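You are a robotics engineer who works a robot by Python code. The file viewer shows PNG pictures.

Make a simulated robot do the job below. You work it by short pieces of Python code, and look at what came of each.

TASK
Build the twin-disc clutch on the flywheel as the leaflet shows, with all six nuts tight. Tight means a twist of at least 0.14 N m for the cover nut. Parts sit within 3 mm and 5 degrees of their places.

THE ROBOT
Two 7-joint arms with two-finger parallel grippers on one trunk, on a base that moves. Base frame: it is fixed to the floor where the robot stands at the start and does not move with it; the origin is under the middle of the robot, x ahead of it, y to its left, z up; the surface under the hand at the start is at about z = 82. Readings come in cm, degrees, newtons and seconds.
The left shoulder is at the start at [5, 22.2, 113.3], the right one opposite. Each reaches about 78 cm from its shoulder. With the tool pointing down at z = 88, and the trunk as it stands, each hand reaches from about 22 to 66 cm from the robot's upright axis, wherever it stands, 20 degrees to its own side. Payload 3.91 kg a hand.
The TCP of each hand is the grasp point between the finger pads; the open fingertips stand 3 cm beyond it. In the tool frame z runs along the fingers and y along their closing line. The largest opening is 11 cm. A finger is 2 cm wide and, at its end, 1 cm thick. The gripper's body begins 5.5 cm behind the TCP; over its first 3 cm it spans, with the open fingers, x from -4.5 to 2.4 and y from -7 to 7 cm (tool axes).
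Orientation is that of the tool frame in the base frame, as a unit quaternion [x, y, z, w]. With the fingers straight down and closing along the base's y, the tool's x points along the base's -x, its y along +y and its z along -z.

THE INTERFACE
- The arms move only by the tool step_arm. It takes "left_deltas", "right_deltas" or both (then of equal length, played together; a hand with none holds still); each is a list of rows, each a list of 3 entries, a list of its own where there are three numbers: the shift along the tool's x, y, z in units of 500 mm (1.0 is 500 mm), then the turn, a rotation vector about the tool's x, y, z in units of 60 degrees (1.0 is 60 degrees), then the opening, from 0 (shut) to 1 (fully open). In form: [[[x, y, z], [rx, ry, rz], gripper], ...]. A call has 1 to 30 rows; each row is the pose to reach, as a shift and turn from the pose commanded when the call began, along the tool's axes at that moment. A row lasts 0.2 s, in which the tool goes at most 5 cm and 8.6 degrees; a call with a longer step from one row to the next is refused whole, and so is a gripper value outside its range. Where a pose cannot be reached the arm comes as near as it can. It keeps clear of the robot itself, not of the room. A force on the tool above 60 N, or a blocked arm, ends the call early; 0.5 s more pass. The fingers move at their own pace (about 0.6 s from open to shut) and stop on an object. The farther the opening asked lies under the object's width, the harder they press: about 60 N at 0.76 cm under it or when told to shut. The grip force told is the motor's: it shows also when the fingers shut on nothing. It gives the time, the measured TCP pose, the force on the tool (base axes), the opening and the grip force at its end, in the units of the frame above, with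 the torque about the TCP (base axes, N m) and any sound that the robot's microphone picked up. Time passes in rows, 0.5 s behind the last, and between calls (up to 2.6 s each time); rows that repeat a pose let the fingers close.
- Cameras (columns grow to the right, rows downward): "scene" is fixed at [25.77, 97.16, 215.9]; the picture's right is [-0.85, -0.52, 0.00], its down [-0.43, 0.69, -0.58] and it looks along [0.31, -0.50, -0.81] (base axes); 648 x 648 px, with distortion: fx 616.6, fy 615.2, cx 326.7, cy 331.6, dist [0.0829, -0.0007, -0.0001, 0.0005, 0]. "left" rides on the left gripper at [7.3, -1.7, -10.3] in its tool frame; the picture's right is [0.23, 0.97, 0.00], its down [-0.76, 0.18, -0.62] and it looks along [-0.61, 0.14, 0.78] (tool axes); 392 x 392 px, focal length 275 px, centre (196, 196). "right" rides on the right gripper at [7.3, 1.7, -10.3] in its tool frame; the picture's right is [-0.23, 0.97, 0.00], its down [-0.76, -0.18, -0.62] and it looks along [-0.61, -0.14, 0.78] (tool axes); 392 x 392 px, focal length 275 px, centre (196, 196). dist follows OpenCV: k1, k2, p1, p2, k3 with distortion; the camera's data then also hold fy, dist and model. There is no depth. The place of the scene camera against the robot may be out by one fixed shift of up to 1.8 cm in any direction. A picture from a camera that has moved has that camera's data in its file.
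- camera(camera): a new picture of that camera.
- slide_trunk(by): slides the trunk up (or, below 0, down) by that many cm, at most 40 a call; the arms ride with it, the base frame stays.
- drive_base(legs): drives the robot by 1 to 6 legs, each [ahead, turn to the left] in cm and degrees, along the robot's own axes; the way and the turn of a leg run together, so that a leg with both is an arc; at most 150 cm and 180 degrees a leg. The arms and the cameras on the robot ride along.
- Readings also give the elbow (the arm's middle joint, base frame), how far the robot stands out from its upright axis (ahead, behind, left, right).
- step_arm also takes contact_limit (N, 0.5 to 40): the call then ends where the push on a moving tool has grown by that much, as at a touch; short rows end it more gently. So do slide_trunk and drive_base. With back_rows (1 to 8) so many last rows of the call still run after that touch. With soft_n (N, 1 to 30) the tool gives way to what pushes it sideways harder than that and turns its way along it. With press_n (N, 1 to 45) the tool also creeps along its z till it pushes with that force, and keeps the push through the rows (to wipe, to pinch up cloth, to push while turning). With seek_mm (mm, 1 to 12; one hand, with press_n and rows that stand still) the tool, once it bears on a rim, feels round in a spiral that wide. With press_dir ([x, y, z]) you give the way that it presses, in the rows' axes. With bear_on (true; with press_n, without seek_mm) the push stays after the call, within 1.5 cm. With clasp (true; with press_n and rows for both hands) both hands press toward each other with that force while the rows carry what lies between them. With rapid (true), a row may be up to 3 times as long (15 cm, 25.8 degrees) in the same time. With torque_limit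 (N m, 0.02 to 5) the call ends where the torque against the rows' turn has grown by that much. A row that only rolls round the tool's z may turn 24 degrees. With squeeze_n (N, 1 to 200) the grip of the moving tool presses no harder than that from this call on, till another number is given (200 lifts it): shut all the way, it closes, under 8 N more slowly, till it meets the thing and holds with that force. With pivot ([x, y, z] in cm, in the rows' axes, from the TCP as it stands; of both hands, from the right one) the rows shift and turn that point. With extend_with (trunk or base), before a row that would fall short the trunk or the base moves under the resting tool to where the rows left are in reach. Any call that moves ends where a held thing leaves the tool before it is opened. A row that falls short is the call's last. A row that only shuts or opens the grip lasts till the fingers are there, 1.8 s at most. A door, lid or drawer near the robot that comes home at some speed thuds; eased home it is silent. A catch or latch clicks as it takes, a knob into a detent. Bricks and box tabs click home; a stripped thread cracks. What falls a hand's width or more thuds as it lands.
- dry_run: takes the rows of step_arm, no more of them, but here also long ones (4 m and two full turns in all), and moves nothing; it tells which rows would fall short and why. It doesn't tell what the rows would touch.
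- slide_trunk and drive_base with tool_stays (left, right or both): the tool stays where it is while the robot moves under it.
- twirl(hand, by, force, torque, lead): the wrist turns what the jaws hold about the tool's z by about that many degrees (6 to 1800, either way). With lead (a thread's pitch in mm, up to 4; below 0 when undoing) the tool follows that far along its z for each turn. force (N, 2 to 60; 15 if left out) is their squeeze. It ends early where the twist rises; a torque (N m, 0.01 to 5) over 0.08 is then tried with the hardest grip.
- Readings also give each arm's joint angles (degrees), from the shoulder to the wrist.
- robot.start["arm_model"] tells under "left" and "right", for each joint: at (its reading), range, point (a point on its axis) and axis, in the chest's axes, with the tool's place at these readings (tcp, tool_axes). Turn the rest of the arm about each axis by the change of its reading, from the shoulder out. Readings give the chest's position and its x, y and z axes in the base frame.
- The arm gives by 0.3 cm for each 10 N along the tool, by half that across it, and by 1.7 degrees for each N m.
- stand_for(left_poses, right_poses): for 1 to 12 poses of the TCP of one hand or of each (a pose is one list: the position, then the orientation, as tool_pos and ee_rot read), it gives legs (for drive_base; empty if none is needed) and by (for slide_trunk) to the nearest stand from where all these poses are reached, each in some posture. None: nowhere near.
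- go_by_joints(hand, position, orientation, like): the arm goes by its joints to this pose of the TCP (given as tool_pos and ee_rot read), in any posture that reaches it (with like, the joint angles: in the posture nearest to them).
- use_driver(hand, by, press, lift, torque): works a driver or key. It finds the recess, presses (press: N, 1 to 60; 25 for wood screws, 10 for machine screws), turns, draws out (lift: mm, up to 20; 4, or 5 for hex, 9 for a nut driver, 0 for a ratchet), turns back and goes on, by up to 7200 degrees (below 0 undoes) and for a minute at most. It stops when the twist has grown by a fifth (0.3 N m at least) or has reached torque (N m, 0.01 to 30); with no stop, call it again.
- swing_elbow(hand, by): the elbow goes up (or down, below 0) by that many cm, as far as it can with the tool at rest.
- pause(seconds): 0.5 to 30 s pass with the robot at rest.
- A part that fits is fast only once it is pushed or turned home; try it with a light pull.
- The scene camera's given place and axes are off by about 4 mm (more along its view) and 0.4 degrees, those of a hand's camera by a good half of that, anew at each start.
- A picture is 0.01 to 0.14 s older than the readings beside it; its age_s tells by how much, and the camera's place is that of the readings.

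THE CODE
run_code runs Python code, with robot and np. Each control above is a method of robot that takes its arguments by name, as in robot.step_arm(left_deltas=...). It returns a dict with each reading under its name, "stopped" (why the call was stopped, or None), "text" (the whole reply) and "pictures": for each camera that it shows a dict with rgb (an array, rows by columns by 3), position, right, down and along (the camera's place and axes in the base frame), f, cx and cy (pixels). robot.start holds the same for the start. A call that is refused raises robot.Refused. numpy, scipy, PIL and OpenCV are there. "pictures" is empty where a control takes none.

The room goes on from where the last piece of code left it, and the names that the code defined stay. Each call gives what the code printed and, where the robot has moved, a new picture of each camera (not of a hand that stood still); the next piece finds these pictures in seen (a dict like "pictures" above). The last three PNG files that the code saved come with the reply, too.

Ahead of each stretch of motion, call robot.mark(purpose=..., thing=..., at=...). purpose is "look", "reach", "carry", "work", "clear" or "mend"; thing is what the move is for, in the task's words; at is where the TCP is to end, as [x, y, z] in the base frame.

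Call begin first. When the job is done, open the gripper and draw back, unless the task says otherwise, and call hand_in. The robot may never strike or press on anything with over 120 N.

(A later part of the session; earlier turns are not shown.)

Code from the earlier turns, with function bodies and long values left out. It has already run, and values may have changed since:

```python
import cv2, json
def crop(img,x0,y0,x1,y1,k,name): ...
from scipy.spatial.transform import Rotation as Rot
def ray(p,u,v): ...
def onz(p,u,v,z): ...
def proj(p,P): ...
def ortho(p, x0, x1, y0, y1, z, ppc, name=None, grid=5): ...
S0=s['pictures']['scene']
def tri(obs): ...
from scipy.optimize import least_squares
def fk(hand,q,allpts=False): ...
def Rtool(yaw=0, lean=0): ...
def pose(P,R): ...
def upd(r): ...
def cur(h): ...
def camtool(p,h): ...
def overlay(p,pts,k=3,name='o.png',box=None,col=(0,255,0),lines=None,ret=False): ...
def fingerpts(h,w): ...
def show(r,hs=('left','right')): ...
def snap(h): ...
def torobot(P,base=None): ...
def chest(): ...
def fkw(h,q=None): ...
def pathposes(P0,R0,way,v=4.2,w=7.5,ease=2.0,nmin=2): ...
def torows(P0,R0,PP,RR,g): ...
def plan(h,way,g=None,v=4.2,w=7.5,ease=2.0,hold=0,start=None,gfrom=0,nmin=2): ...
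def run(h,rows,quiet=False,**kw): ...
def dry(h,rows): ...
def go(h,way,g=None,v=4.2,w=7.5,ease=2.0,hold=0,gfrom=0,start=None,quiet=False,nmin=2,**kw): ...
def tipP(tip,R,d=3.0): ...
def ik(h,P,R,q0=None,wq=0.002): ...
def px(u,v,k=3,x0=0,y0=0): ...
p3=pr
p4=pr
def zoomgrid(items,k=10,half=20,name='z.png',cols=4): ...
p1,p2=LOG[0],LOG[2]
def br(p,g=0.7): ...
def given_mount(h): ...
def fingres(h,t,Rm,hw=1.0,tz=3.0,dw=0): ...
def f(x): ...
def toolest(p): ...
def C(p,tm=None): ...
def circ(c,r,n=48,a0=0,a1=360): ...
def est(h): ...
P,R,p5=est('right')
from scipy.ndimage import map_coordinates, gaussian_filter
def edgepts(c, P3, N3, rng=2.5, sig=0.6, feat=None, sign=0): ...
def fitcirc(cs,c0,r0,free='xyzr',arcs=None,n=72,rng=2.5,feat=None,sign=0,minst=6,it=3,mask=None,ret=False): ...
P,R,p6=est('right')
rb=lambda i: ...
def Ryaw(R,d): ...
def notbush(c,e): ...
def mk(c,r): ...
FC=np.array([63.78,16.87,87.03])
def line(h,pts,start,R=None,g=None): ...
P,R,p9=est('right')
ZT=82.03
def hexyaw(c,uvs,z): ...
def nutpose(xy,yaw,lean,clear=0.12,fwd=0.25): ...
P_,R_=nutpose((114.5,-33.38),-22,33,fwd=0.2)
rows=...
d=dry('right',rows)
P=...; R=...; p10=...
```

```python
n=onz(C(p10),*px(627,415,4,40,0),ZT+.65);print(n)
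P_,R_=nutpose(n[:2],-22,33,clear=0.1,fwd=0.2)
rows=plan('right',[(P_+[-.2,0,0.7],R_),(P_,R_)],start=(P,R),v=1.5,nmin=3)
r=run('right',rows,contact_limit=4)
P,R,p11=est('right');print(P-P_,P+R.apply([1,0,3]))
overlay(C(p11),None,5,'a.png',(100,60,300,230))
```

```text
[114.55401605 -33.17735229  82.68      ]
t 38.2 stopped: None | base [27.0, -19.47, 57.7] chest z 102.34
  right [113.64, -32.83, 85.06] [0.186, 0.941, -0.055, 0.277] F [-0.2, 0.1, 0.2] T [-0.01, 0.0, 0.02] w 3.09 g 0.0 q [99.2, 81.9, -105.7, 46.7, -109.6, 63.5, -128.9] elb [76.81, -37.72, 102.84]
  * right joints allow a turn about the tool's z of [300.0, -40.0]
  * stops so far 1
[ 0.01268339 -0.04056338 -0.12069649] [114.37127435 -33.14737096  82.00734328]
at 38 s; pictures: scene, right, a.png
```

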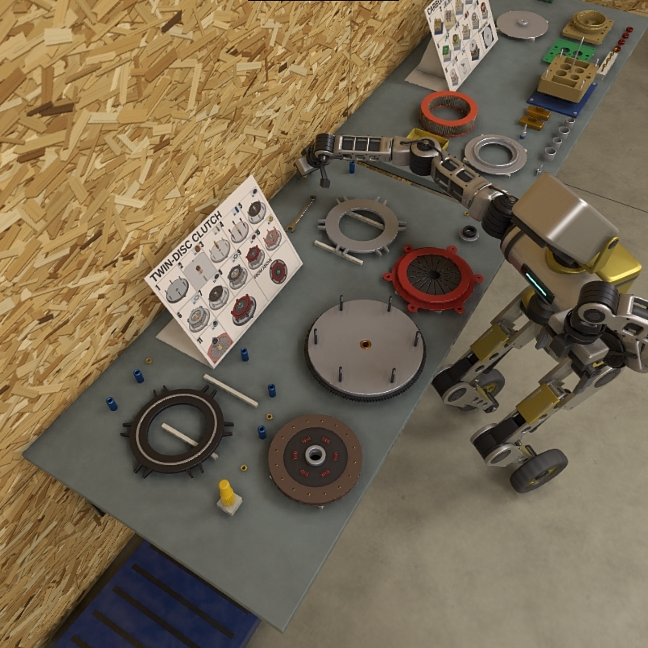

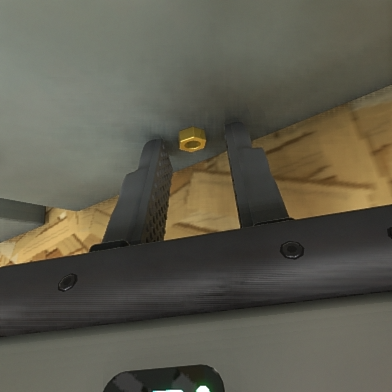

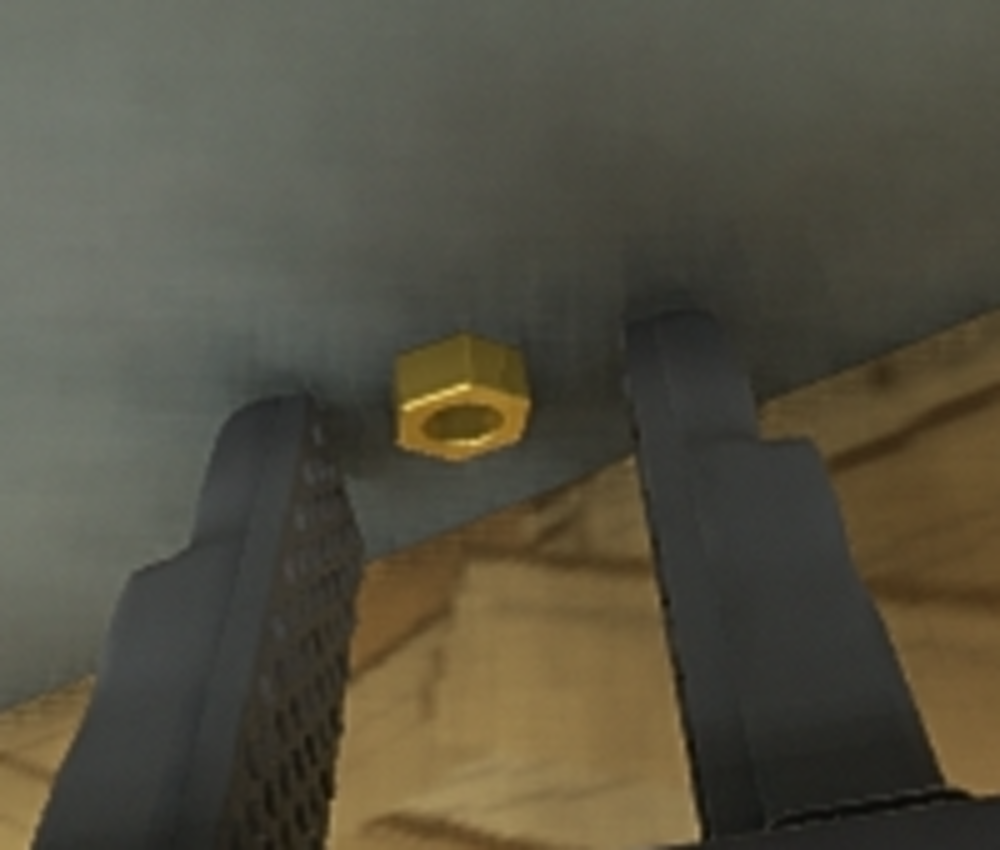

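```python
def grip(h,g=0.0,n=1,**kw): return run(h,[[[0,0,0],[0,0,0],g]]*n,**kw)
r=grip('right',squeeze_n=20)
P,R,p12=est('right');print(P+R.apply([1,0,3]))
overlay(C(p12),None,5,'a.png',(100,60,300,230))
```

```text
t 39.8 stopped: None | base [27.0, -19.47, 57.7] chest z 102.34
  right [113.65, -32.81, 85.06] [0.184, 0.941, -0.054, 0.278] F [0.4, 0.8, 0.1] T [-0.04, 0.01, 0.05] w 1.36 g 16.0 q [99.1, 81.9, -105.7, 46.7, -109.6, 63.5, -128.9] elb [76.81, -37.72, 102.84]
  * right joints allow a turn about the tool's z of [300.0, -40.0]
  * stops so far 1
[114.38955054 -33.11283867  82.01282308]
at 40 s; pictures: scene, right, a.png
```

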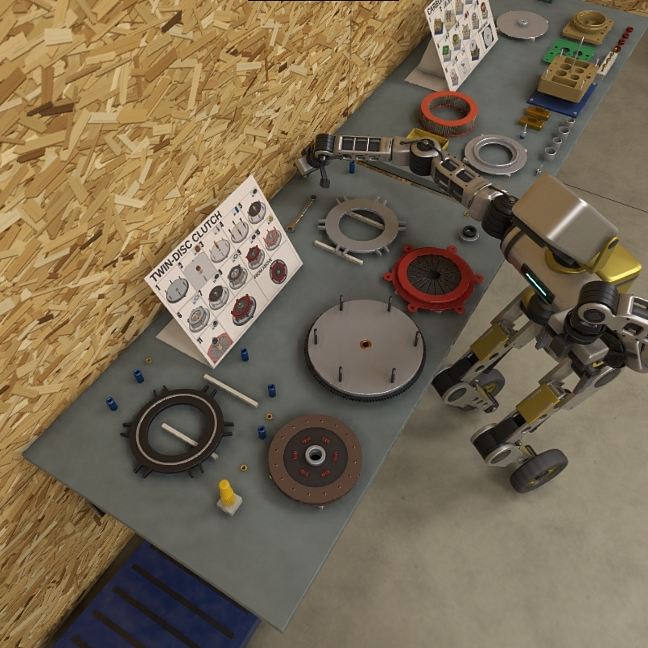

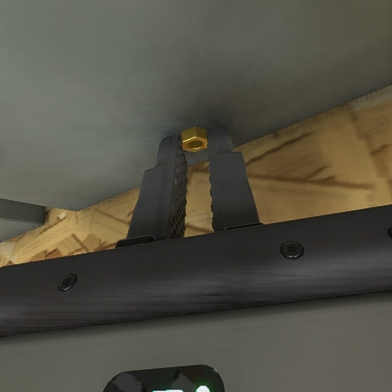

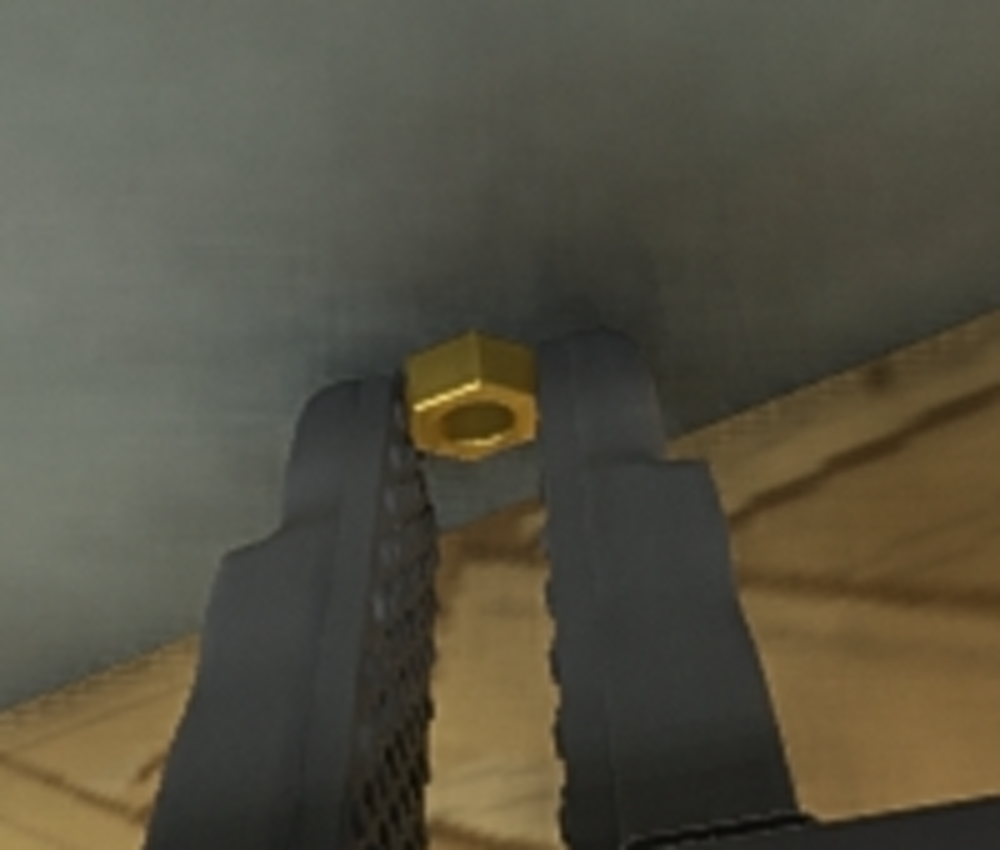

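```python
zc=(P+R.apply([1,0,3]))[2]
Rs=Ryaw(R,37);Ps=np.array([84,2.5,zc])-Rs.apply([1,0,3])
robot.mark(purpose='carry',thing='nut',at=Ps.tolist())
rows=plan('right',[(P+[-1.5,0.5,3.5],R),([98,-21,92],Ryaw(R,15)),(Ps+[1.5,-2,4.5],Rs),(Ps+[0,0,1.0],Rs)],start=(P,R))
d=dry('right',rows)
if 'every row' in d['text']:
    r=run('right',rows)
    P,R,p13=est('right');print(P+R.apply([1,0,3]))
    r=run('right',line('right',[Ps+[0,0,z] for z in (.5,.25,.1,-0.02,-.12)],(P,R),R=Rs),contact_limit=2.5)
    P,R,p14=est('right');print(P+R.apply([1,0,3]))
    overlay(C(p14),None,5,'a.png',(100,60,300,230))
```

```text
dry 15 every row is in reach
t 43.2 stopped: None | base [27.0, -19.47, 57.7] chest z 102.57
  right [82.98, 2.39, 86.04] [-0.124, 0.951, 0.035, 0.283] F [-0.1, -0.5, 0.4] T [0.01, 0.0, 0.0] w 1.36 g 15.7 q [103.7, 62.7, -107.9, 111.3, -119.5, 84.0, -85.7] elb [78.29, -28.12, 105.85]
  * right joints allow a turn about the tool's z of [260.0, -90.0]
  * stops so far 1
[83.74727674  2.57728686 82.96672272]
t 45.0 stopped: stopped in row 5 (right hand): the force on the tool changed by as much as was asked; the commanded pose now lies on the row's line, as far along as the tool got | base [27.0, -19.47, 57.7] chest z 102.57
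  right [83.36, 2.31, 84.98] [-0.124, 0.95, 0.037, 0.283] F [0.3, -0.6, 0.1] T [0.04, -0.01, -0.01] w 1.35 g 18.2 q [102.4, 63.1, -108.3, 111.0, -120.9, 82.5, -85.7] elb [78.43, -28.48, 105.24]
  * right joints allow a turn about the tool's z of [270.0, -90.0]
  * stops so far 1
  * stopped in row 5 (right hand) the force on the tool changed by as much as was asked; the commanded pose now lies on the row's line, as far along as the tool got
[84.09829398  2.47799958 81.92466558]
at 45 s; pictures: scene, right, a.png
```

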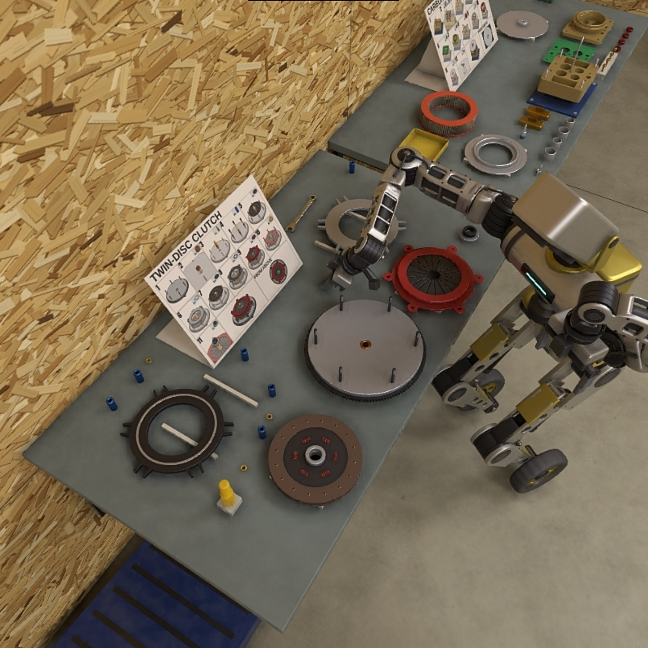

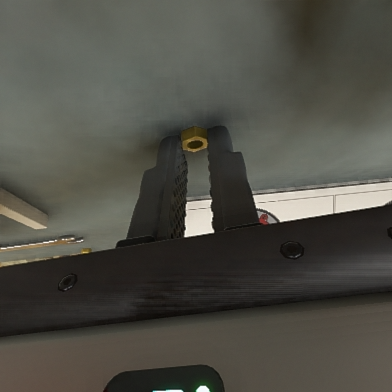

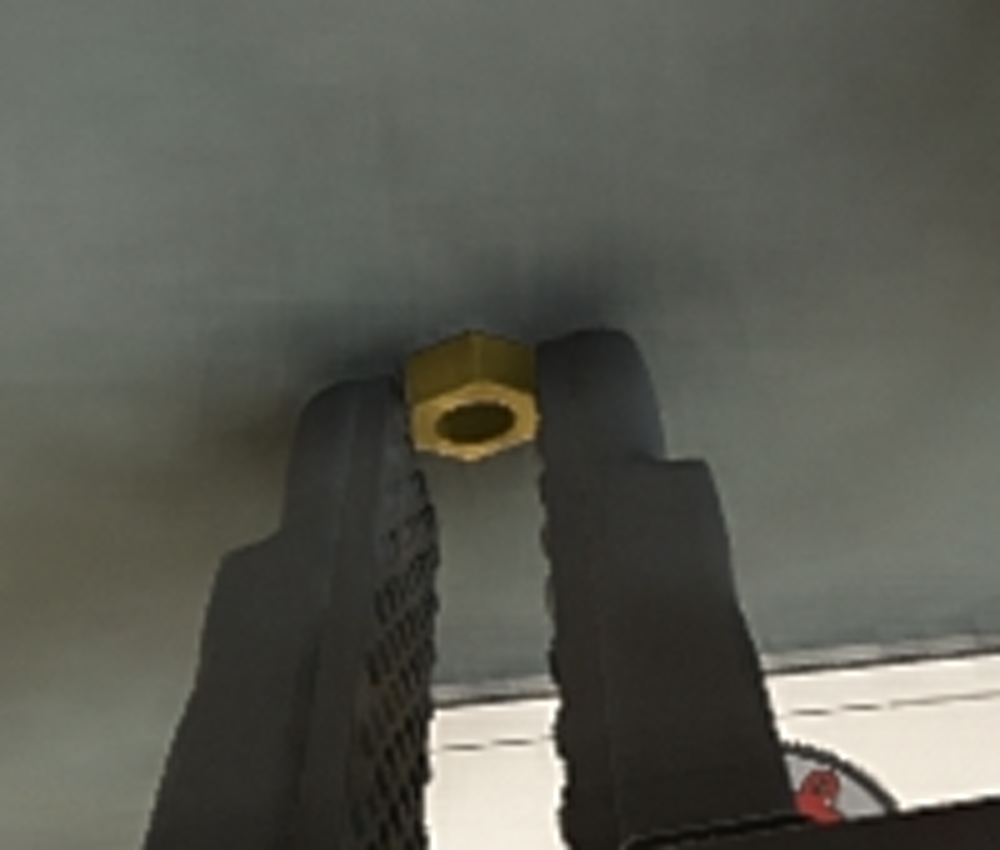

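```python
ZT=81.98
NUTS={'s1':(P+R.apply([1,0,3]))[:2]+0.2*np.array([np.cos(np.radians(15)),np.sin(np.radians(15))])}
P_,R_=nutpose((114.3,-12.0),6,33,fwd=0.2)
a=line('right',[P+[0,0,.05],P+[0,0,.1]],(P,R),g=0.28)
b=plan('right',[(P+[0,0,3],R),([90,-8,91],Ryaw(R,-5)),([101,-13.5,91],R_),(P_+[-1.2,0,3],R_)],g=0.28,start=(P,R))
d=dry('right',a+b+torows(P,R,np.array([P_]),Rot.concatenate([R_]),0.28))
if 'every row' in d['text']:
    robot.mark(purpose='reach',thing='nut',at=P_.tolist())
    r=run('right',a+b)
    P,R,p15=est('right');print(P)
    overlay(C(p15),circ([114.3,-12,ZT+.65],.75),4,'b.png',(40,0,340,250))
```

```text
dry 15 every row is in reach
t 48.5 stopped: None | base [26.99, -19.47, 57.7] chest z 102.58
  right [112.15, -12.02, 88.25] [-0.051, 0.959, 0.016, 0.279] F [-0.4, -0.6, -0.5] T [0.01, -0.02, -0.05] w 3.03 g 0.0 q [100.8, 65.9, -105.6, 48.1, -102.1, 61.8, -141.9] elb [78.39, -29.78, 104.68]
  * right joints allow a turn about the tool's z of [310.0, -30.0]
  * stops so far 1
[112.12619409 -12.07820359  88.24322192]
at 49 s; pictures: scene, right, b.png
```

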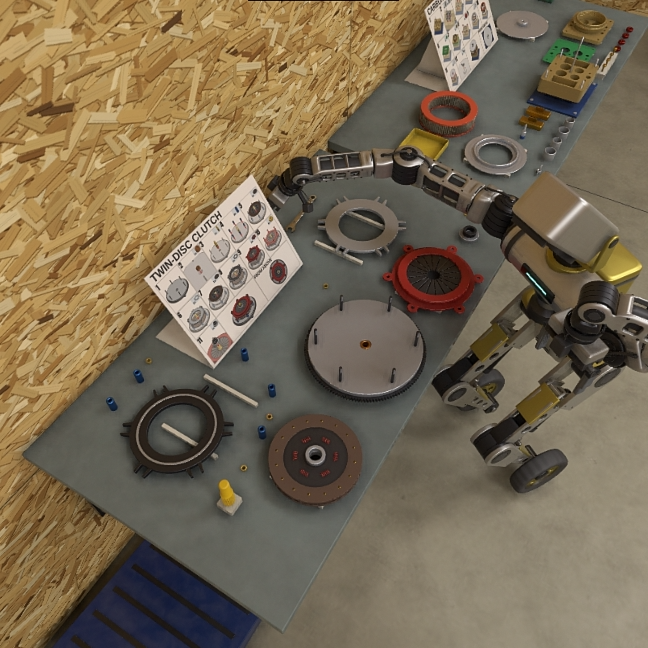

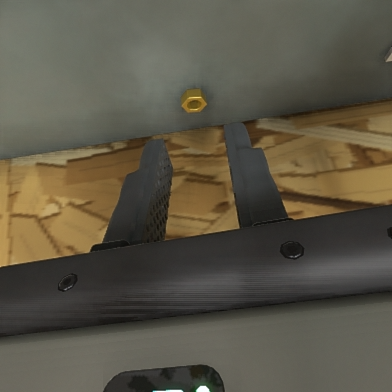

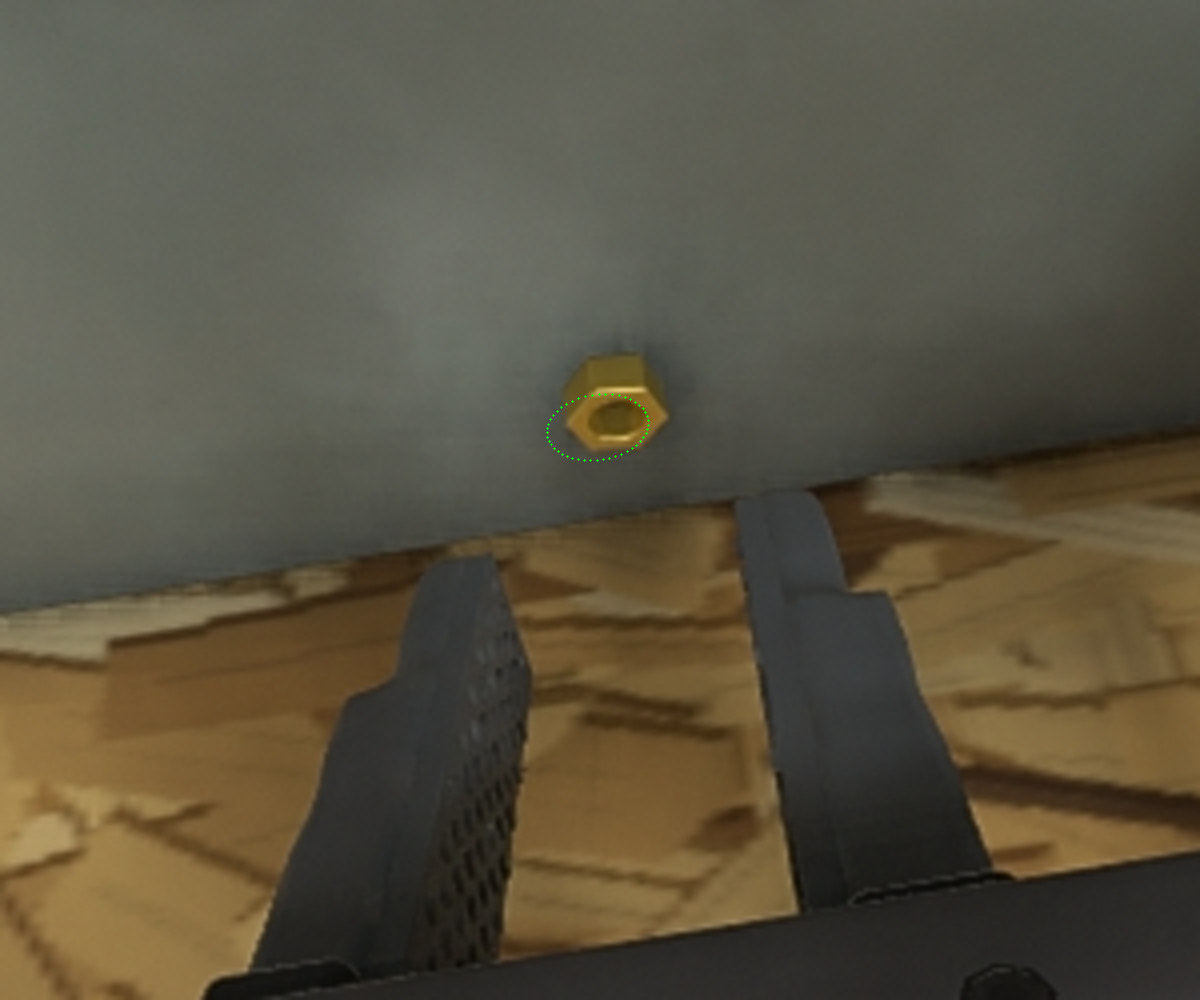

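```python
m,rr,a=hexyaw(C(p15),[px(u,v,4,40,0) for u,v in [(566,424),(593,391),(645,387),(669,414),(641,446),(590,450)]],ZT+.65);print(m,rr,a,'leaflet foot',onz(C(p15),387,57,ZT))
P_,R_=nutpose(m[:2],min(a,15),33,clear=0.08,fwd=0.2)
rows=plan('right',[(P_+[-.2,0,0.7],R_),(P_,R_)],start=(P,R),v=1.5,nmin=3);d=dry('right',rows)
if 'every row' in d['text']:
    r=run('right',rows,contact_limit=4)
    r=grip('right',squeeze_n=20)
    P,R,p16=est('right');print(P+R.apply([1,0,3]))
    overlay(C(p16),None,5,'a.png',(100,60,300,230))
```

```text
[114.17 -11.69  82.63] 0.757 23.06103733748111 leaflet foot [113.62752306  -0.72252741  81.98      ]
dry 5 every row is in reach
t 50.3 stopped: None | base [27.0, -19.47, 57.7] chest z 102.58
  right [113.39, -11.99, 85.12] [-0.124, 0.95, 0.035, 0.284] F [-0.1, -0.2, 0.6] T [0.05, 0.04, -0.01] w 3.03 g 0.1 q [94.5, 65.3, -103.6, 43.0, -95.3, 54.2, -155.1] elb [78.33, -29.42, 103.17]
  * right joints allow a turn about the tool's z of [320.0, -10.0]
  * stops so far 1
t 51.9 stopped: None | base [27.0, -19.47, 57.7] chest z 102.58
  right [113.37, -11.98, 85.14] [-0.124, 0.95, 0.035, 0.284] F [0.1, 0.9, -0.3] T [-0.02, -0.03, -0.01] w 1.24 g 15.8 q [94.5, 65.4, -103.6, 43.2, -95.4, 54.2, -155.0] elb [78.33, -29.42, 103.17]
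  * right joints allow a turn about the tool's z of [320.0, -10.0]
  * stops so far 1
[114.06212151 -11.76478801  82.04543713]
at 52 s; pictures: scene, right, a.png
```

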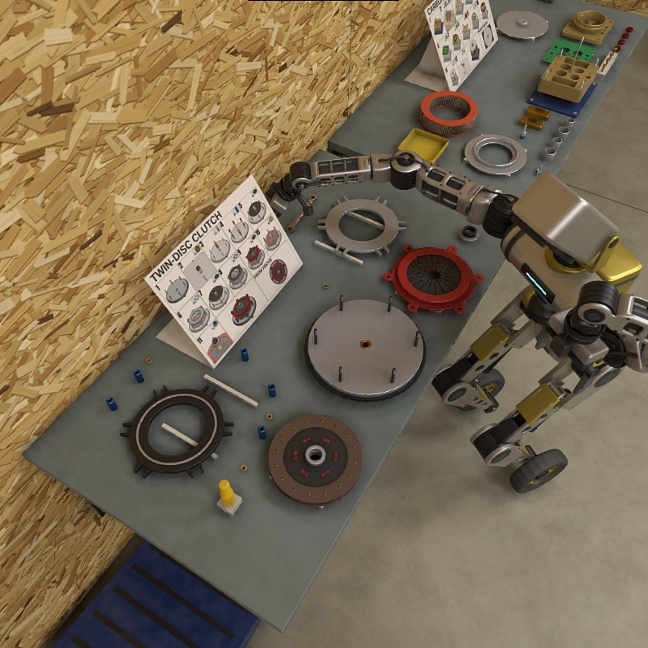

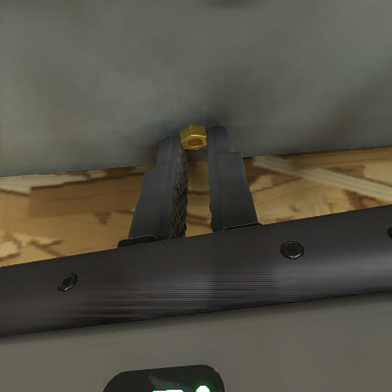

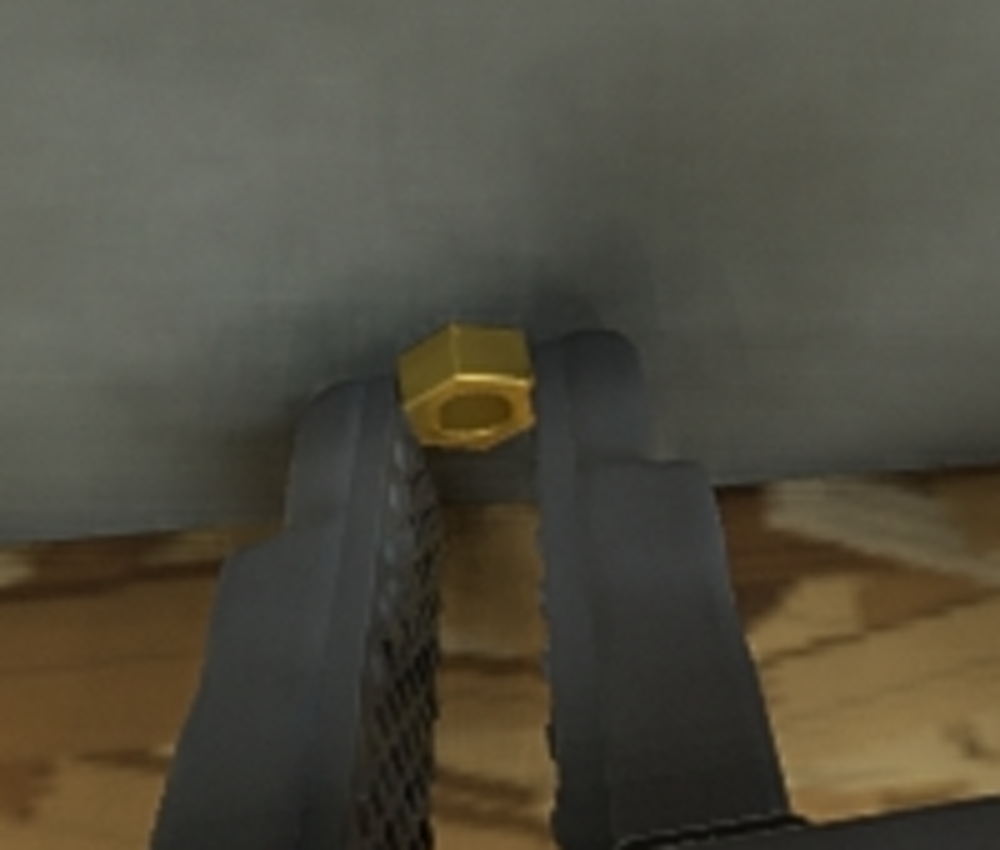

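```python
zc=(P+R.apply([1,0,3]))[2]-0.05
Rs=Ryaw(R,-3);Ps=np.array([83,-3,zc])-Rs.apply([1,0,3])
robot.mark(purpose='carry',thing='nut',at=Ps.tolist())
rows=plan('right',[(P+[-1.5,-0.2,3.5],R),([97,-11,91],Ryaw(R,-3)),(Ps+[1.5,-1,4],Rs),(Ps+[0,0,.9],Rs)],start=(P,R))
d=dry('right',rows)
if 'every row' in d['text']:
    r=run('right',rows)
    P,R,p17=est('right');print(P+R.apply([1,0,3]))
    r=run('right',line('right',[Ps+[0,0,z] for z in (.45,.2,.05,-0.07,-.2)],(P,R),R=Rs),contact_limit=2.5)
    P,R,p18=est('right');print(P+R.apply([1,0,3]))
    overlay(C(p18),None,3,'a.png',(0,0,392,260))
bl=lambda i:i[...,2]-i[...,0]
for z in (85.0,85.3,85.6): print(z,fitcirc([C(p4)],onz(C(p4),76,98,z),.9,'xyr',arcs=[(-100,70)],feat=bl,sign=-1),fitcirc([C(p4)],onz(C(p4),76,98,z)*[1,1,0]+[0,0,ZT],.9,'xyr',arcs=[(60,250)],feat=bl,sign=-1,rng=4))
```

```text
dry 12 every row is in reach
t 54.8 stopped: None | base [27.0, -19.47, 57.7] chest z 102.52
  right [82.08, -3.33, 85.9] [-0.1, 0.953, 0.029, 0.284] F [0.2, -0.6, -0.9] T [0.01, 0.01, -0.02] w 1.23 g 20.2 q [103.5, 73.1, -107.0, 122.1, -122.2, 87.7, -83.6] elb [78.06, -33.32, 104.51]
  * right joints allow a turn about the tool's z of [260.0, -90.0]
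  * stops so far 1
[82.85974498 -3.10831481 82.83504797]
t 56.4 stopped: stopped in row 5 (right hand): the force on the tool changed by as much as was asked; the commanded pose now lies on the row's line, as far along as the tool got | base [27.0, -19.47, 57.7] chest z 102.52
  right [82.4, -3.2, 85.03] [-0.099, 0.953, 0.029, 0.284] F [0.0, 0.4, 0.9] T [0.0, -0.01, 0.0] w 1.23 g 20.3 q [102.4, 72.9, -107.3, 121.4, -123.0, 86.6, -83.4] elb [77.57, -33.41, 104.28]
  * right joints allow a turn about the tool's z of [260.0, -90.0]
  * stops so far 1
  * stopped in row 5 (right hand) the force on the tool changed by as much as was asked; the commanded pose now lies on the row's line, as far along as the tool got
[83.13553624 -3.01472091 81.98991542]
85.0 (array([103.317, -43.876,  85.   ,   0.961]), (70, 0.34)) (array([103.4  , -43.867,  81.98 ,   0.923]), (23, 0.2))
85.3 (array([103.071, -43.634,  85.3  ,   0.94 ]), (71, 0.32)) (array([102.92 , -43.405,  81.98 ,   0.86 ]), (34, 0.26))
85.6 (array([102.837, -43.394,  85.6  ,   0.914]), (70, 0.32)) (array([102.908, -43.391,  81.98 ,   0.867]), (70, 0.06))
at 56 s; pictures: scene, right, a.png
```

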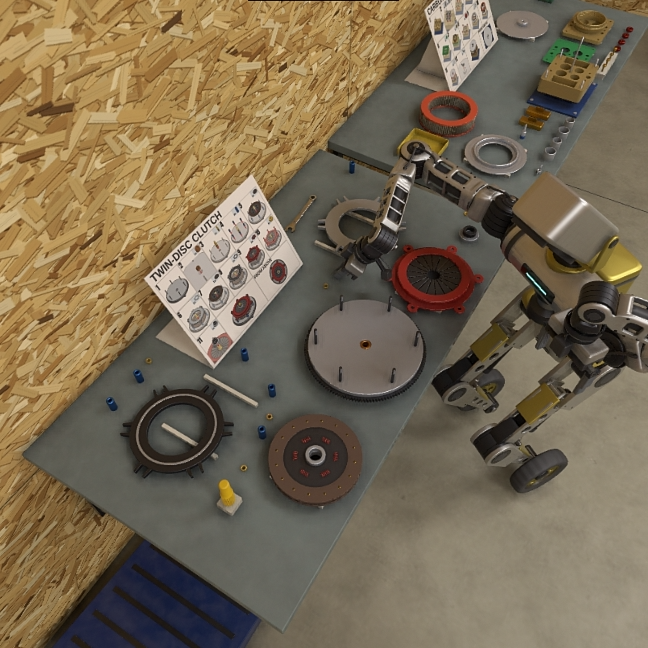

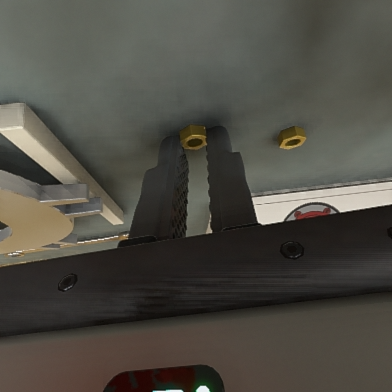

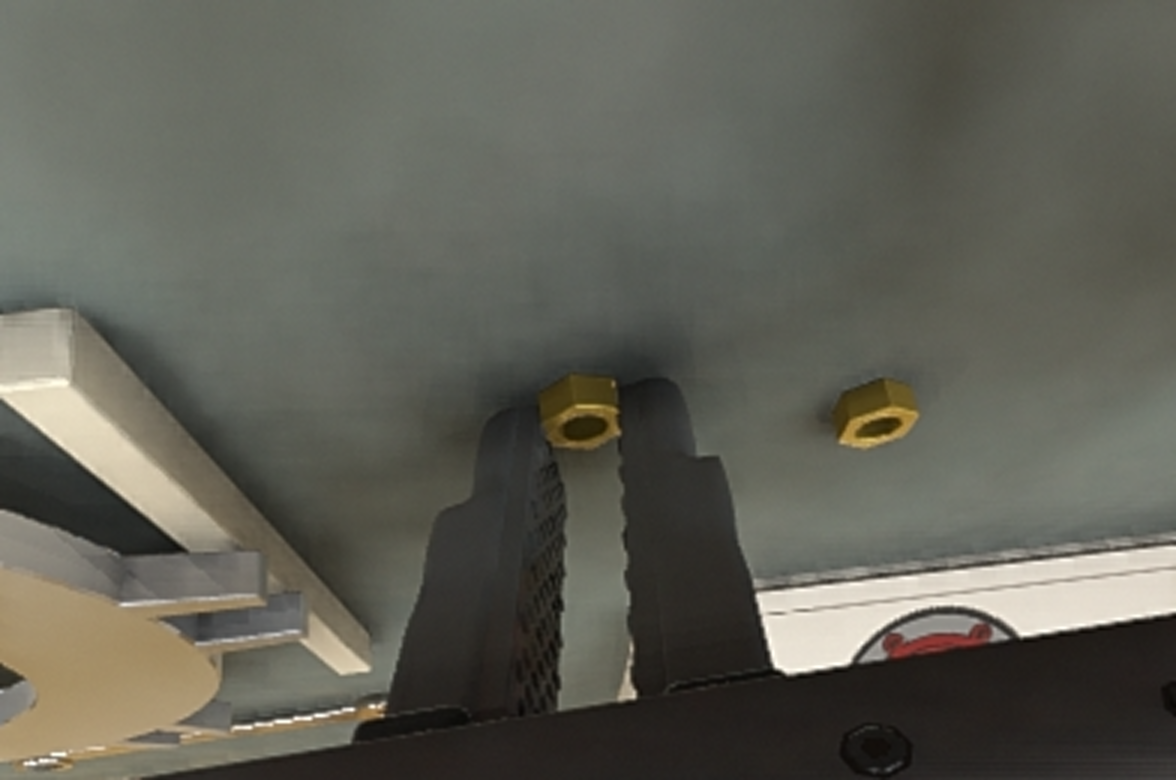

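```python
NUTS['s2']=(P+R.apply([1,0,3]))[:2]+0.15*np.array([np.cos(np.radians(12)),np.sin(np.radians(12))])
R_=Rtool(-22,15);SP=np.array([102.9,-43.4,85.55]);P_=tipP(SP+[0.25,-0.1,-1.6],R_)
a=line('right',[P+[0,0,.05],P+[0,0,.1]],(P,R),g=0.3)
b=plan('right',[(P+[0,0,3.5],R),([90,-20,93],Rtool(-5,25)),(P_+[-1.3,0.6,4.6],R_)],g=0.34,start=(P,R))
d=dry('right',a+b+torows(P,R,np.array([P_]),Rot.concatenate([R_]),0.34))
if 'every row' in d['text']:
    robot.mark(purpose='reach',thing='spacer',at=P_.tolist())
    r=run('right',a+b)
    P,R,p19=est('right');print(P)
    overlay(C(p19),np.r_[circ(SP,.9),circ(SP-[0,0,3.55],.9)],4,'b.png',(40,0,340,250))
```

```text
dry 17 every row is in reach
t 60.2 stopped: None | base [26.99, -19.47, 57.7] chest z 102.29
  right [101.1, -42.52, 91.53] [0.189, 0.973, -0.025, 0.127] F [-0.8, -0.3, -0.1] T [0.0, -0.02, 0.01] w 3.72 g 0.0 q [114.7, 105.7, -88.2, 70.3, -115.6, 100.1, -141.5] elb [70.32, -47.61, 99.98]
  * right joints allow a turn about the tool's z of [320.0, -30.0]
  * stops so far 1
[101.07912866 -42.4969263   91.55927005]
at 60 s; pictures: scene, right, b.png
```

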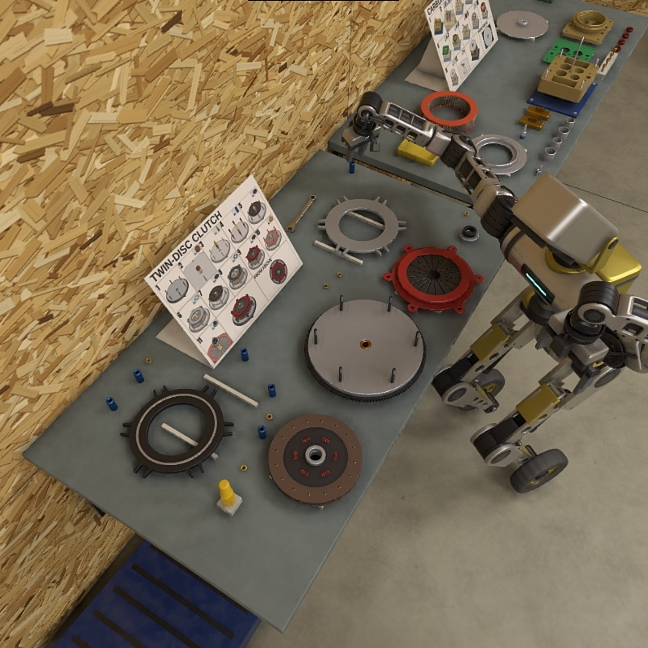

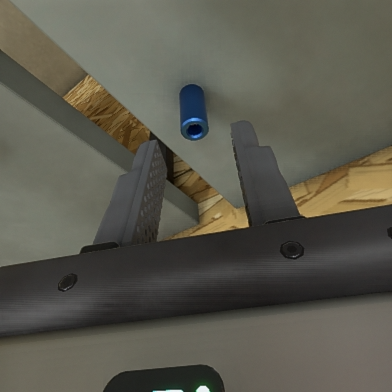

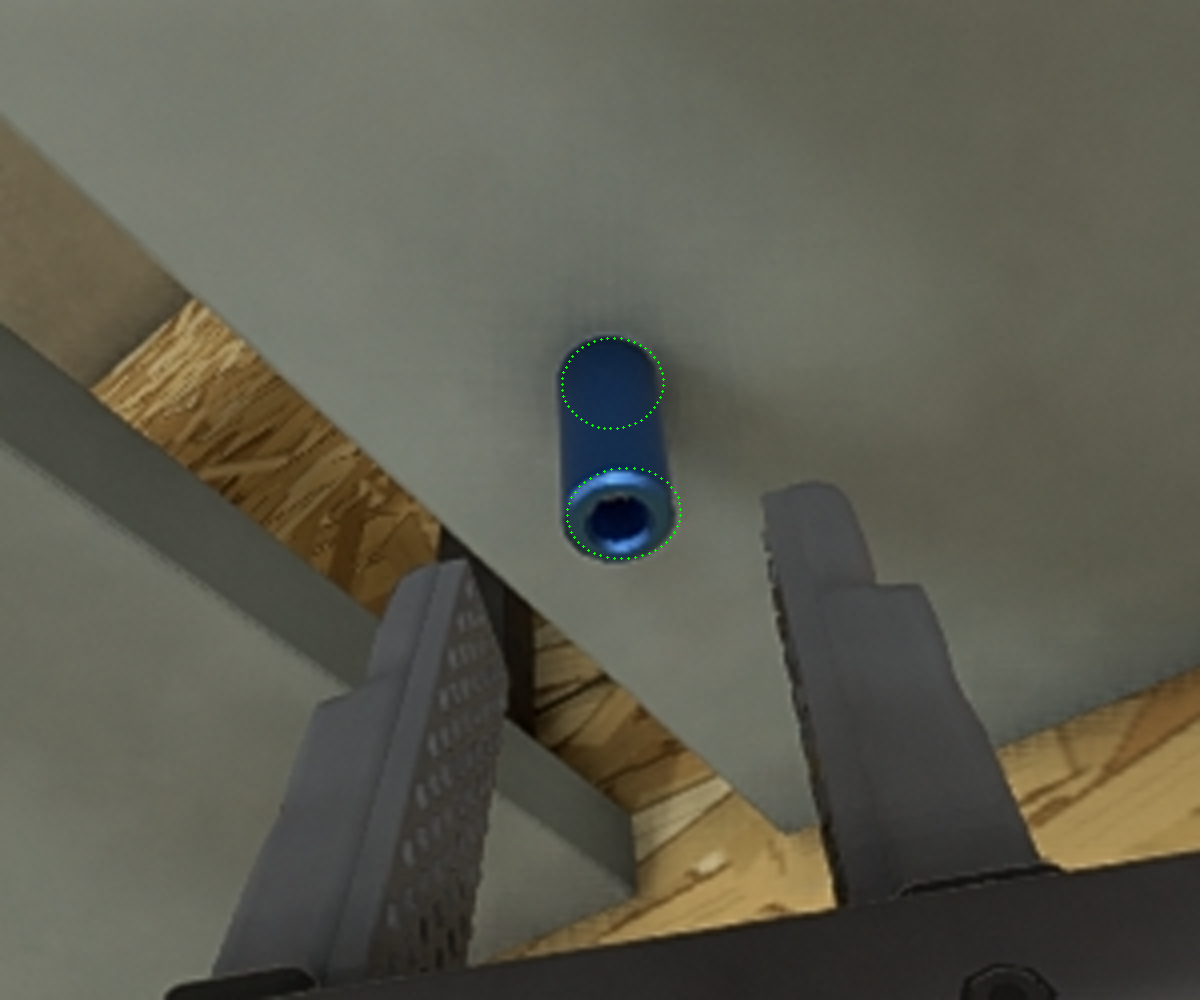

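```python
from scipy.spatial import ConvexHull
def cylpts(top,r,h,ax=(0,0,1),ch=0.08,n=60):
    ax=np.array(ax,float);ax/=np.linalg.norm(ax);e1=np.cross(ax,[0.3,1,0]);e1/=np.linalg.norm(e1);e2=np.cross(ax,e1)
    a=np.linspace(0,2*np.pi,n,endpoint=False);U=np.outer(np.cos(a),e1)+np.outer(np.sin(a),e2)
    return np.concatenate([np.array(top)-d*ax+rr*U for d,rr in((0,r-ch),(ch,r),(h-ch,r),(h,r-ch))])
def hulldist(uv,E):
    eq=ConvexHull(uv).equations;return (E@eq[:,:2].T+eq[:,2]).max(1)
def contour(c,feat,thr,seed,box=45):
    F=gaussian_filter(feat(c['rgb'].astype(float)),0.4);u,v=int(seed[0]),int(seed[1])
    x0,y0=max(0,u-box),max(0,v-box);k=6
    G=cv2.resize(F[y0:v+box,x0:u+box],None,fx=k,fy=k,interpolation=cv2.INTER_CUBIC)
    cs,_=cv2.findContours((G>thr).astype(np.uint8),cv2.RETR_EXTERNAL,cv2.CHAIN_APPROX_NONE)
    cc=max(cs,key=lambda q:(cv2.pointPolygonTest(q,((seed[0]-x0)*k,(seed[1]-y0)*k),True)>-12)*cv2.contourArea(q))
    return (cc[::3,0]+.5)/k-.5+[x0,y0]
blue=lambda i:(i[...,2]-i[...,0])/(i.sum(-1)/3+25)
def fitspacer(c,top0,free='xy',r=0.89,h=3.55,thr=0.3,ax=(0,0,1),keep=None):
    seed=proj(c,np.array(top0)-[0,0,h/2])[0];E=contour(c,blue,thr,seed,60)
    if keep is not None: E=E[keep(E)]
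    x=np.r_[top0,r,h,ax[0],ax[1]].astype(float);idx=['xyzrhab'.index(k) for k in free]
    def f(y):
        z=x.copy();z[idx]=y
        if 'h' in free and 'z' not in free: z[2]=x[2]-x[4]+z[4]
        return hulldist(proj(c,cylpts(z[:3],z[3],z[4],(z[5],z[6],1))),E)
    o=least_squares(f,x[idx],loss='cauchy',f_scale=0.4,diff_step=None,x_scale=1);z=x.copy();z[idx]=o.x
    return z.round(3),np.median(abs(o.fun)).round(2),E
for p in (p4,p19): print(fitspacer(C(p),SP,'xyrh')[:2])
z,e,E=fitspacer(C(p19),SP,'xy');print(z,e)
SP=z[:3];P_=tipP(SP+[0.25,-0.1,-1.6],R_)
rows=plan('right',[(P_+[-.1,0,1.8],R_),(P_,R_)],start=(P,R),v=2.5,nmin=3);rows+=[[rows[-1][0],rows[-1][1],0.0]]
r=run('right',rows,squeeze_n=25)
P,R,p20=est('right');print(P-P_)
z,e,E=fitspacer(C(p20),SP,'xy');print(z,e,R.inv().apply(z[:3]-P))
zoomgrid([(p20,196,160),(p20,196,160,E)],k=7,half=45,name='a.png')
```

```text
(array([102.803, -43.302,  85.55 ,   0.827,   3.874,   0.   ,   0.   ]), np.float64(0.09))
(array([102.715, -43.403,  85.55 ,   0.81 ,   3.871,   0.   ,   0.   ]), np.float64(0.08))
[102.802 -43.512  85.55    0.89    3.55    0.      0.   ] 0.7
t 62.8 stopped: None | base [27.0, -19.47, 57.7] chest z 102.3
  right [102.28, -43.36, 86.68] [0.19, 0.973, -0.026, 0.128] F [0.5, 0.0, 1.4] T [0.02, -0.04, -0.01] w 1.7 g 20.4 q [111.9, 106.5, -95.6, 66.8, -111.3, 89.9, -141.8] elb [70.08, -47.86, 99.83]
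  * right joints allow a turn about the tool's z of [320.0, -30.0]
  * stops so far 1
[-0.07341873 -0.03273648 -0.1610457 ]
[102.762 -43.567  85.55    0.89    3.55    0.      0.   ] 0.84 [-0.23485388 -0.00700506  1.23924424]
at 63 s; pictures: scene, right, a.png
```

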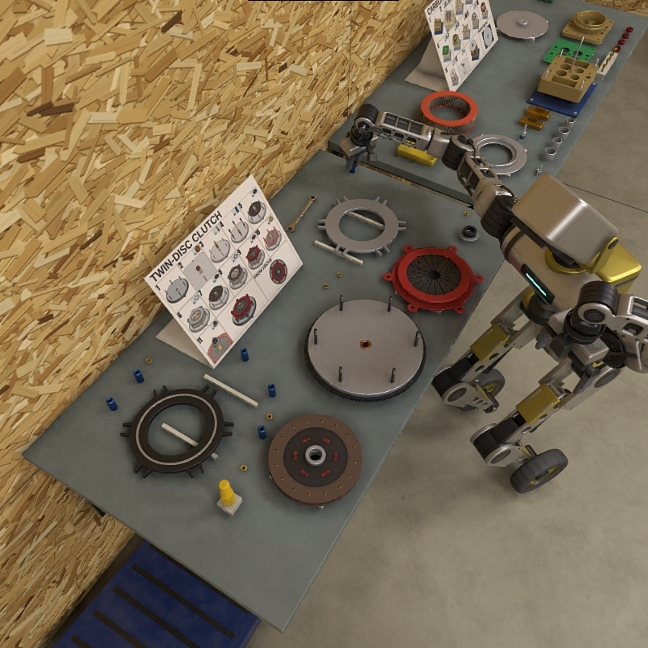

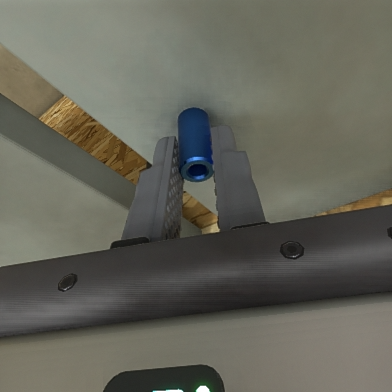

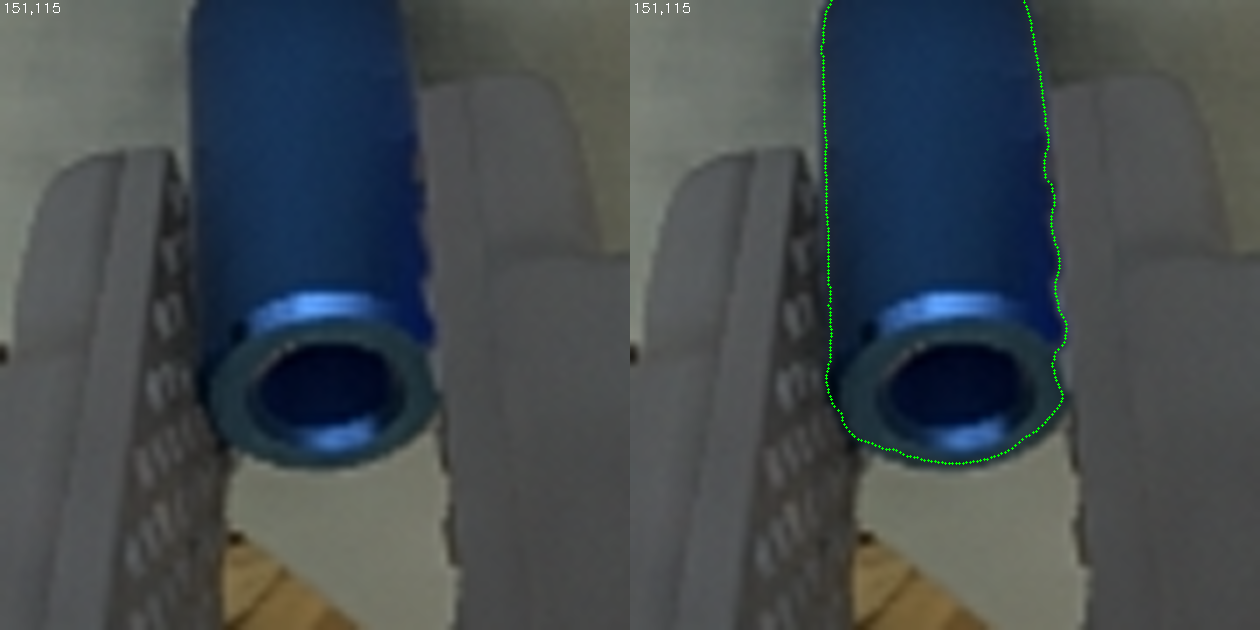

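```python
blue=lambda i:(i[...,2]-i[...,0])
def fitspacer(c,top0,free='xy',r=0.89,h=3.8,thr=14,ax=(0,0,1),keep=None):
    seed=proj(c,np.array(top0)-[0,0,h/2])[0];E=contour(c,blue,thr,seed,60)
    if keep is not None: E=E[keep(E)]
    x=np.r_[top0,r,h,ax[0],ax[1]].astype(float);idx=['xyzrhab'.index(k) for k in free]
    def full(y):
        z=x.copy();z[idx]=y
        if 'h' in free and 'z' not in free: z[2]=x[2]-x[4]+z[4]
        return z
    def f(y):
        z=full(y);return hulldist(proj(c,cylpts(z[:3],z[3],z[4],(z[5],z[6],1))),E)
    o=least_squares(f,x[idx],loss='cauchy',f_scale=0.4)
    return full(o.x).round(3),np.median(abs(o.fun)).round(2),E
for thr in (8,14,20):
    print(thr,[fitspacer(C(p),[102.8,-43.4,ZT+3.8],'xyrh',thr=thr)[:2] for p in (p4,p19,p20)])
# studs
def stud(k,c=FC,r=12.6,a0=30): a=np.radians(a0+60*k);return c+[r*np.cos(a),r*np.sin(a),0]
for p,pts in ((p1,[(367,113),(343,418),(546,572),(789,517),(908,263)]),(p2,[(212,461),(506,660),(833,591),(1028,239)])):
    for uv in pts:
        q=onz(C(p),*px(*uv),FC[2]);d=q-FC;print(q.round(2),np.hypot(*d[:2]).round(2),np.degrees(np.arctan2(d[1],d[0])).round(1))
print(tri([(C(p1),*px(311,484)),(C(p2),*px(134,568)),]),tri([(C(p1),*px(327,147)),(C(p2),*px(78,20)),]))
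```

```text
8 [(array([102.798, -43.301,  85.902,   0.888,   3.922,   0.   ,   0.   ]), np.float64(0.11)), (array([102.72 , -43.409,  85.858,   0.888,   3.878,   0.   ,   0.   ]), np.float64(0.08)), (array([102.52 , -43.466,  85.829,   0.882,   3.849,   0.   ,   0.   ]), np.float64(0.21))]
14 [(array([102.813, -43.317,  85.877,   0.868,   3.897,   0.   ,   0.   ]), np.float64(0.09)), (array([102.732, -43.416,  85.844,   0.858,   3.864,   0.   ,   0.   ]), np.float64(0.09)), (array([102.528, -43.465,  85.825,   0.852,   3.845,   0.   ,   0.   ]), np.float64(0.19))]
20 [(array([102.818, -43.325,  85.865,   0.849,   3.885,   0.   ,   0.   ]), np.float64(0.09)), (array([102.738, -43.422,  85.834,   0.829,   3.854,   0.   ,   0.   ]), np.float64(0.11)), (array([102.529, -43.46 ,  85.826,   0.824,   3.846,   0.   ,   0.   ]), np.float64(0.2))]
[63.63  4.38 87.03] 12.49 -90.7
[74.54 10.66 87.03] 12.42 -30.0
[74.6  23.28 87.03] 12.58 30.6
[63.62 29.6  87.03] 12.73 90.7
[52.75 23.11 87.03] 12.67 150.5
[74.64 10.67 87.03] 12.51 -29.7
[74.7  23.18 87.03] 12.61 30.0
[63.82 29.38 87.03] 12.51 89.8
[53.01 23.   87.03] 12.39 150.4
(array([74.2204169 , 10.61571747, 93.17328333]), [np.float64(0.01), np.float64(0.01)]) (array([63.80941224,  4.37459802, 92.60426268]), [np.float64(0.06), np.float64(0.06)])
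at 63 s; pictures: none, as the robot has not moved
```

```python
ps=snap('scene')
def blobc(p,uv,feat,thr,box=7):
    u,v=int(round(uv[0])),int(round(uv[1]));F=feat(p['rgb'][v-box:v+box+1,u-box:u+box+1].astype(float));W=np.clip(F-thr,0,None)
    if W.sum()==0: return None
    Wb=(cv2.resize(F,None,fx=8,fy=8,interpolation=cv2.INTER_CUBIC)>thr).astype(np.uint8)
    cs,_=cv2.findContours(Wb,cv2.RETR_EXTERNAL,cv2.CHAIN_APPROX_NONE);M=cv2.moments(cv2.convexHull(np.vstack(cs)))
    return np.array([(M['m10']/M['m00']+.5)/8-.5+u-box,(M['m01']/M['m00']+.5)/8-.5+v-box])
gold=lambda i:i[...,0]-i[...,2]
cor=[([114.5,-33.3,82.3],blobc(S0,(304,175),gold,25,5)),([110.64,-38.29,82.8],blobc(S0,(322.5,169.5),gold,25)),
     ([102.75,-43.4,83.9],blobc(S0,(352,167),blue,15,9)),(list(NUTS['s1'])+[82.3],blobc(ps,(326,286),gold,25,5)),(list(NUTS['s2'])+[82.3],blobc(ps,(339,275),gold,25,5)),
     (FC,blobc(ps,(365.5,344.5),gold,45))]
for k,uv in zip((5,4,3,2,1,0),[(370,202),(749,208),(962,485),(775,776),(362,768),(167,468)]): cor.append((stud(k,r=12.5),px(*uv,8,295,285)))
def scam(x):
    M=Rot.from_rotvec(np.radians(x[3:6])).as_matrix()@np.array([S0['right'],S0['down'],S0['along']]).T
    return dict(S0,position=np.array(S0['position'])+x[:3],right=M[:,0],down=M[:,1],along=M[:,2])
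f=lambda x:np.r_[np.concatenate([proj(scam(x),P_)[0]-uv for P_,uv in cor])/.4,x[:3]/1.2,x[3:]/.4]
o=least_squares(f,np.zeros(6));print(o.x.round(2),(o.fun[:-6]*.4).round(1));SX=o.x
def SC(p): return dict(scam(SX),rgb=p['rgb'])
S=SC(ps)
SPC={}
for k,uv in dict(a=(111.5,403.5),b=(138.5,376),c=(244.5,354.5),d=(271.5,390),e=(262,432)).items():
    SPC[k]=onz(S,*blobc(ps,uv,blue,15,9),83.9)[:2];print('spacer',k,SPC[k].round(2))
for k,uv in dict(far=(148.5,360.5),l1=(269,416.5),l2=(243.5,467.5),r1=(466,213.5)).items():
    NUTS[k]=onz(S,*blobc(ps,uv,gold,25,5),82.3)[:2];print('nut',k,NUTS[k].round(2))
crop(ps['rgb'],200,465,260,525,14,'a.png')
```

```text
[ 0.97 -0.18 -0.5  -0.05  0.3  -0.13] [ 0.6  0.7 -0.2  0.1 -0.3 -1.   0.2  0.4 -0.1  0.3 -0.1 -0.2 -0.  -0.3
  0.3  0.1 -0.   0.1 -0.   0.1 -0.2 -0.2  0.  -0.2]
spacer a [107.91  61.8 ]
spacer b [107.83  52.6 ]
spacer c [89.4  33.76]
spacer d [77.47 38.8 ]
spacer e [73.11 49.24]
nut far [109.69  47.31]
nut l1 [74.49 44.48]
nut l2 [72.03 58.25]
nut r1 [ 62.86 -44.4 ]
at 63 s; pictures: a.png
```

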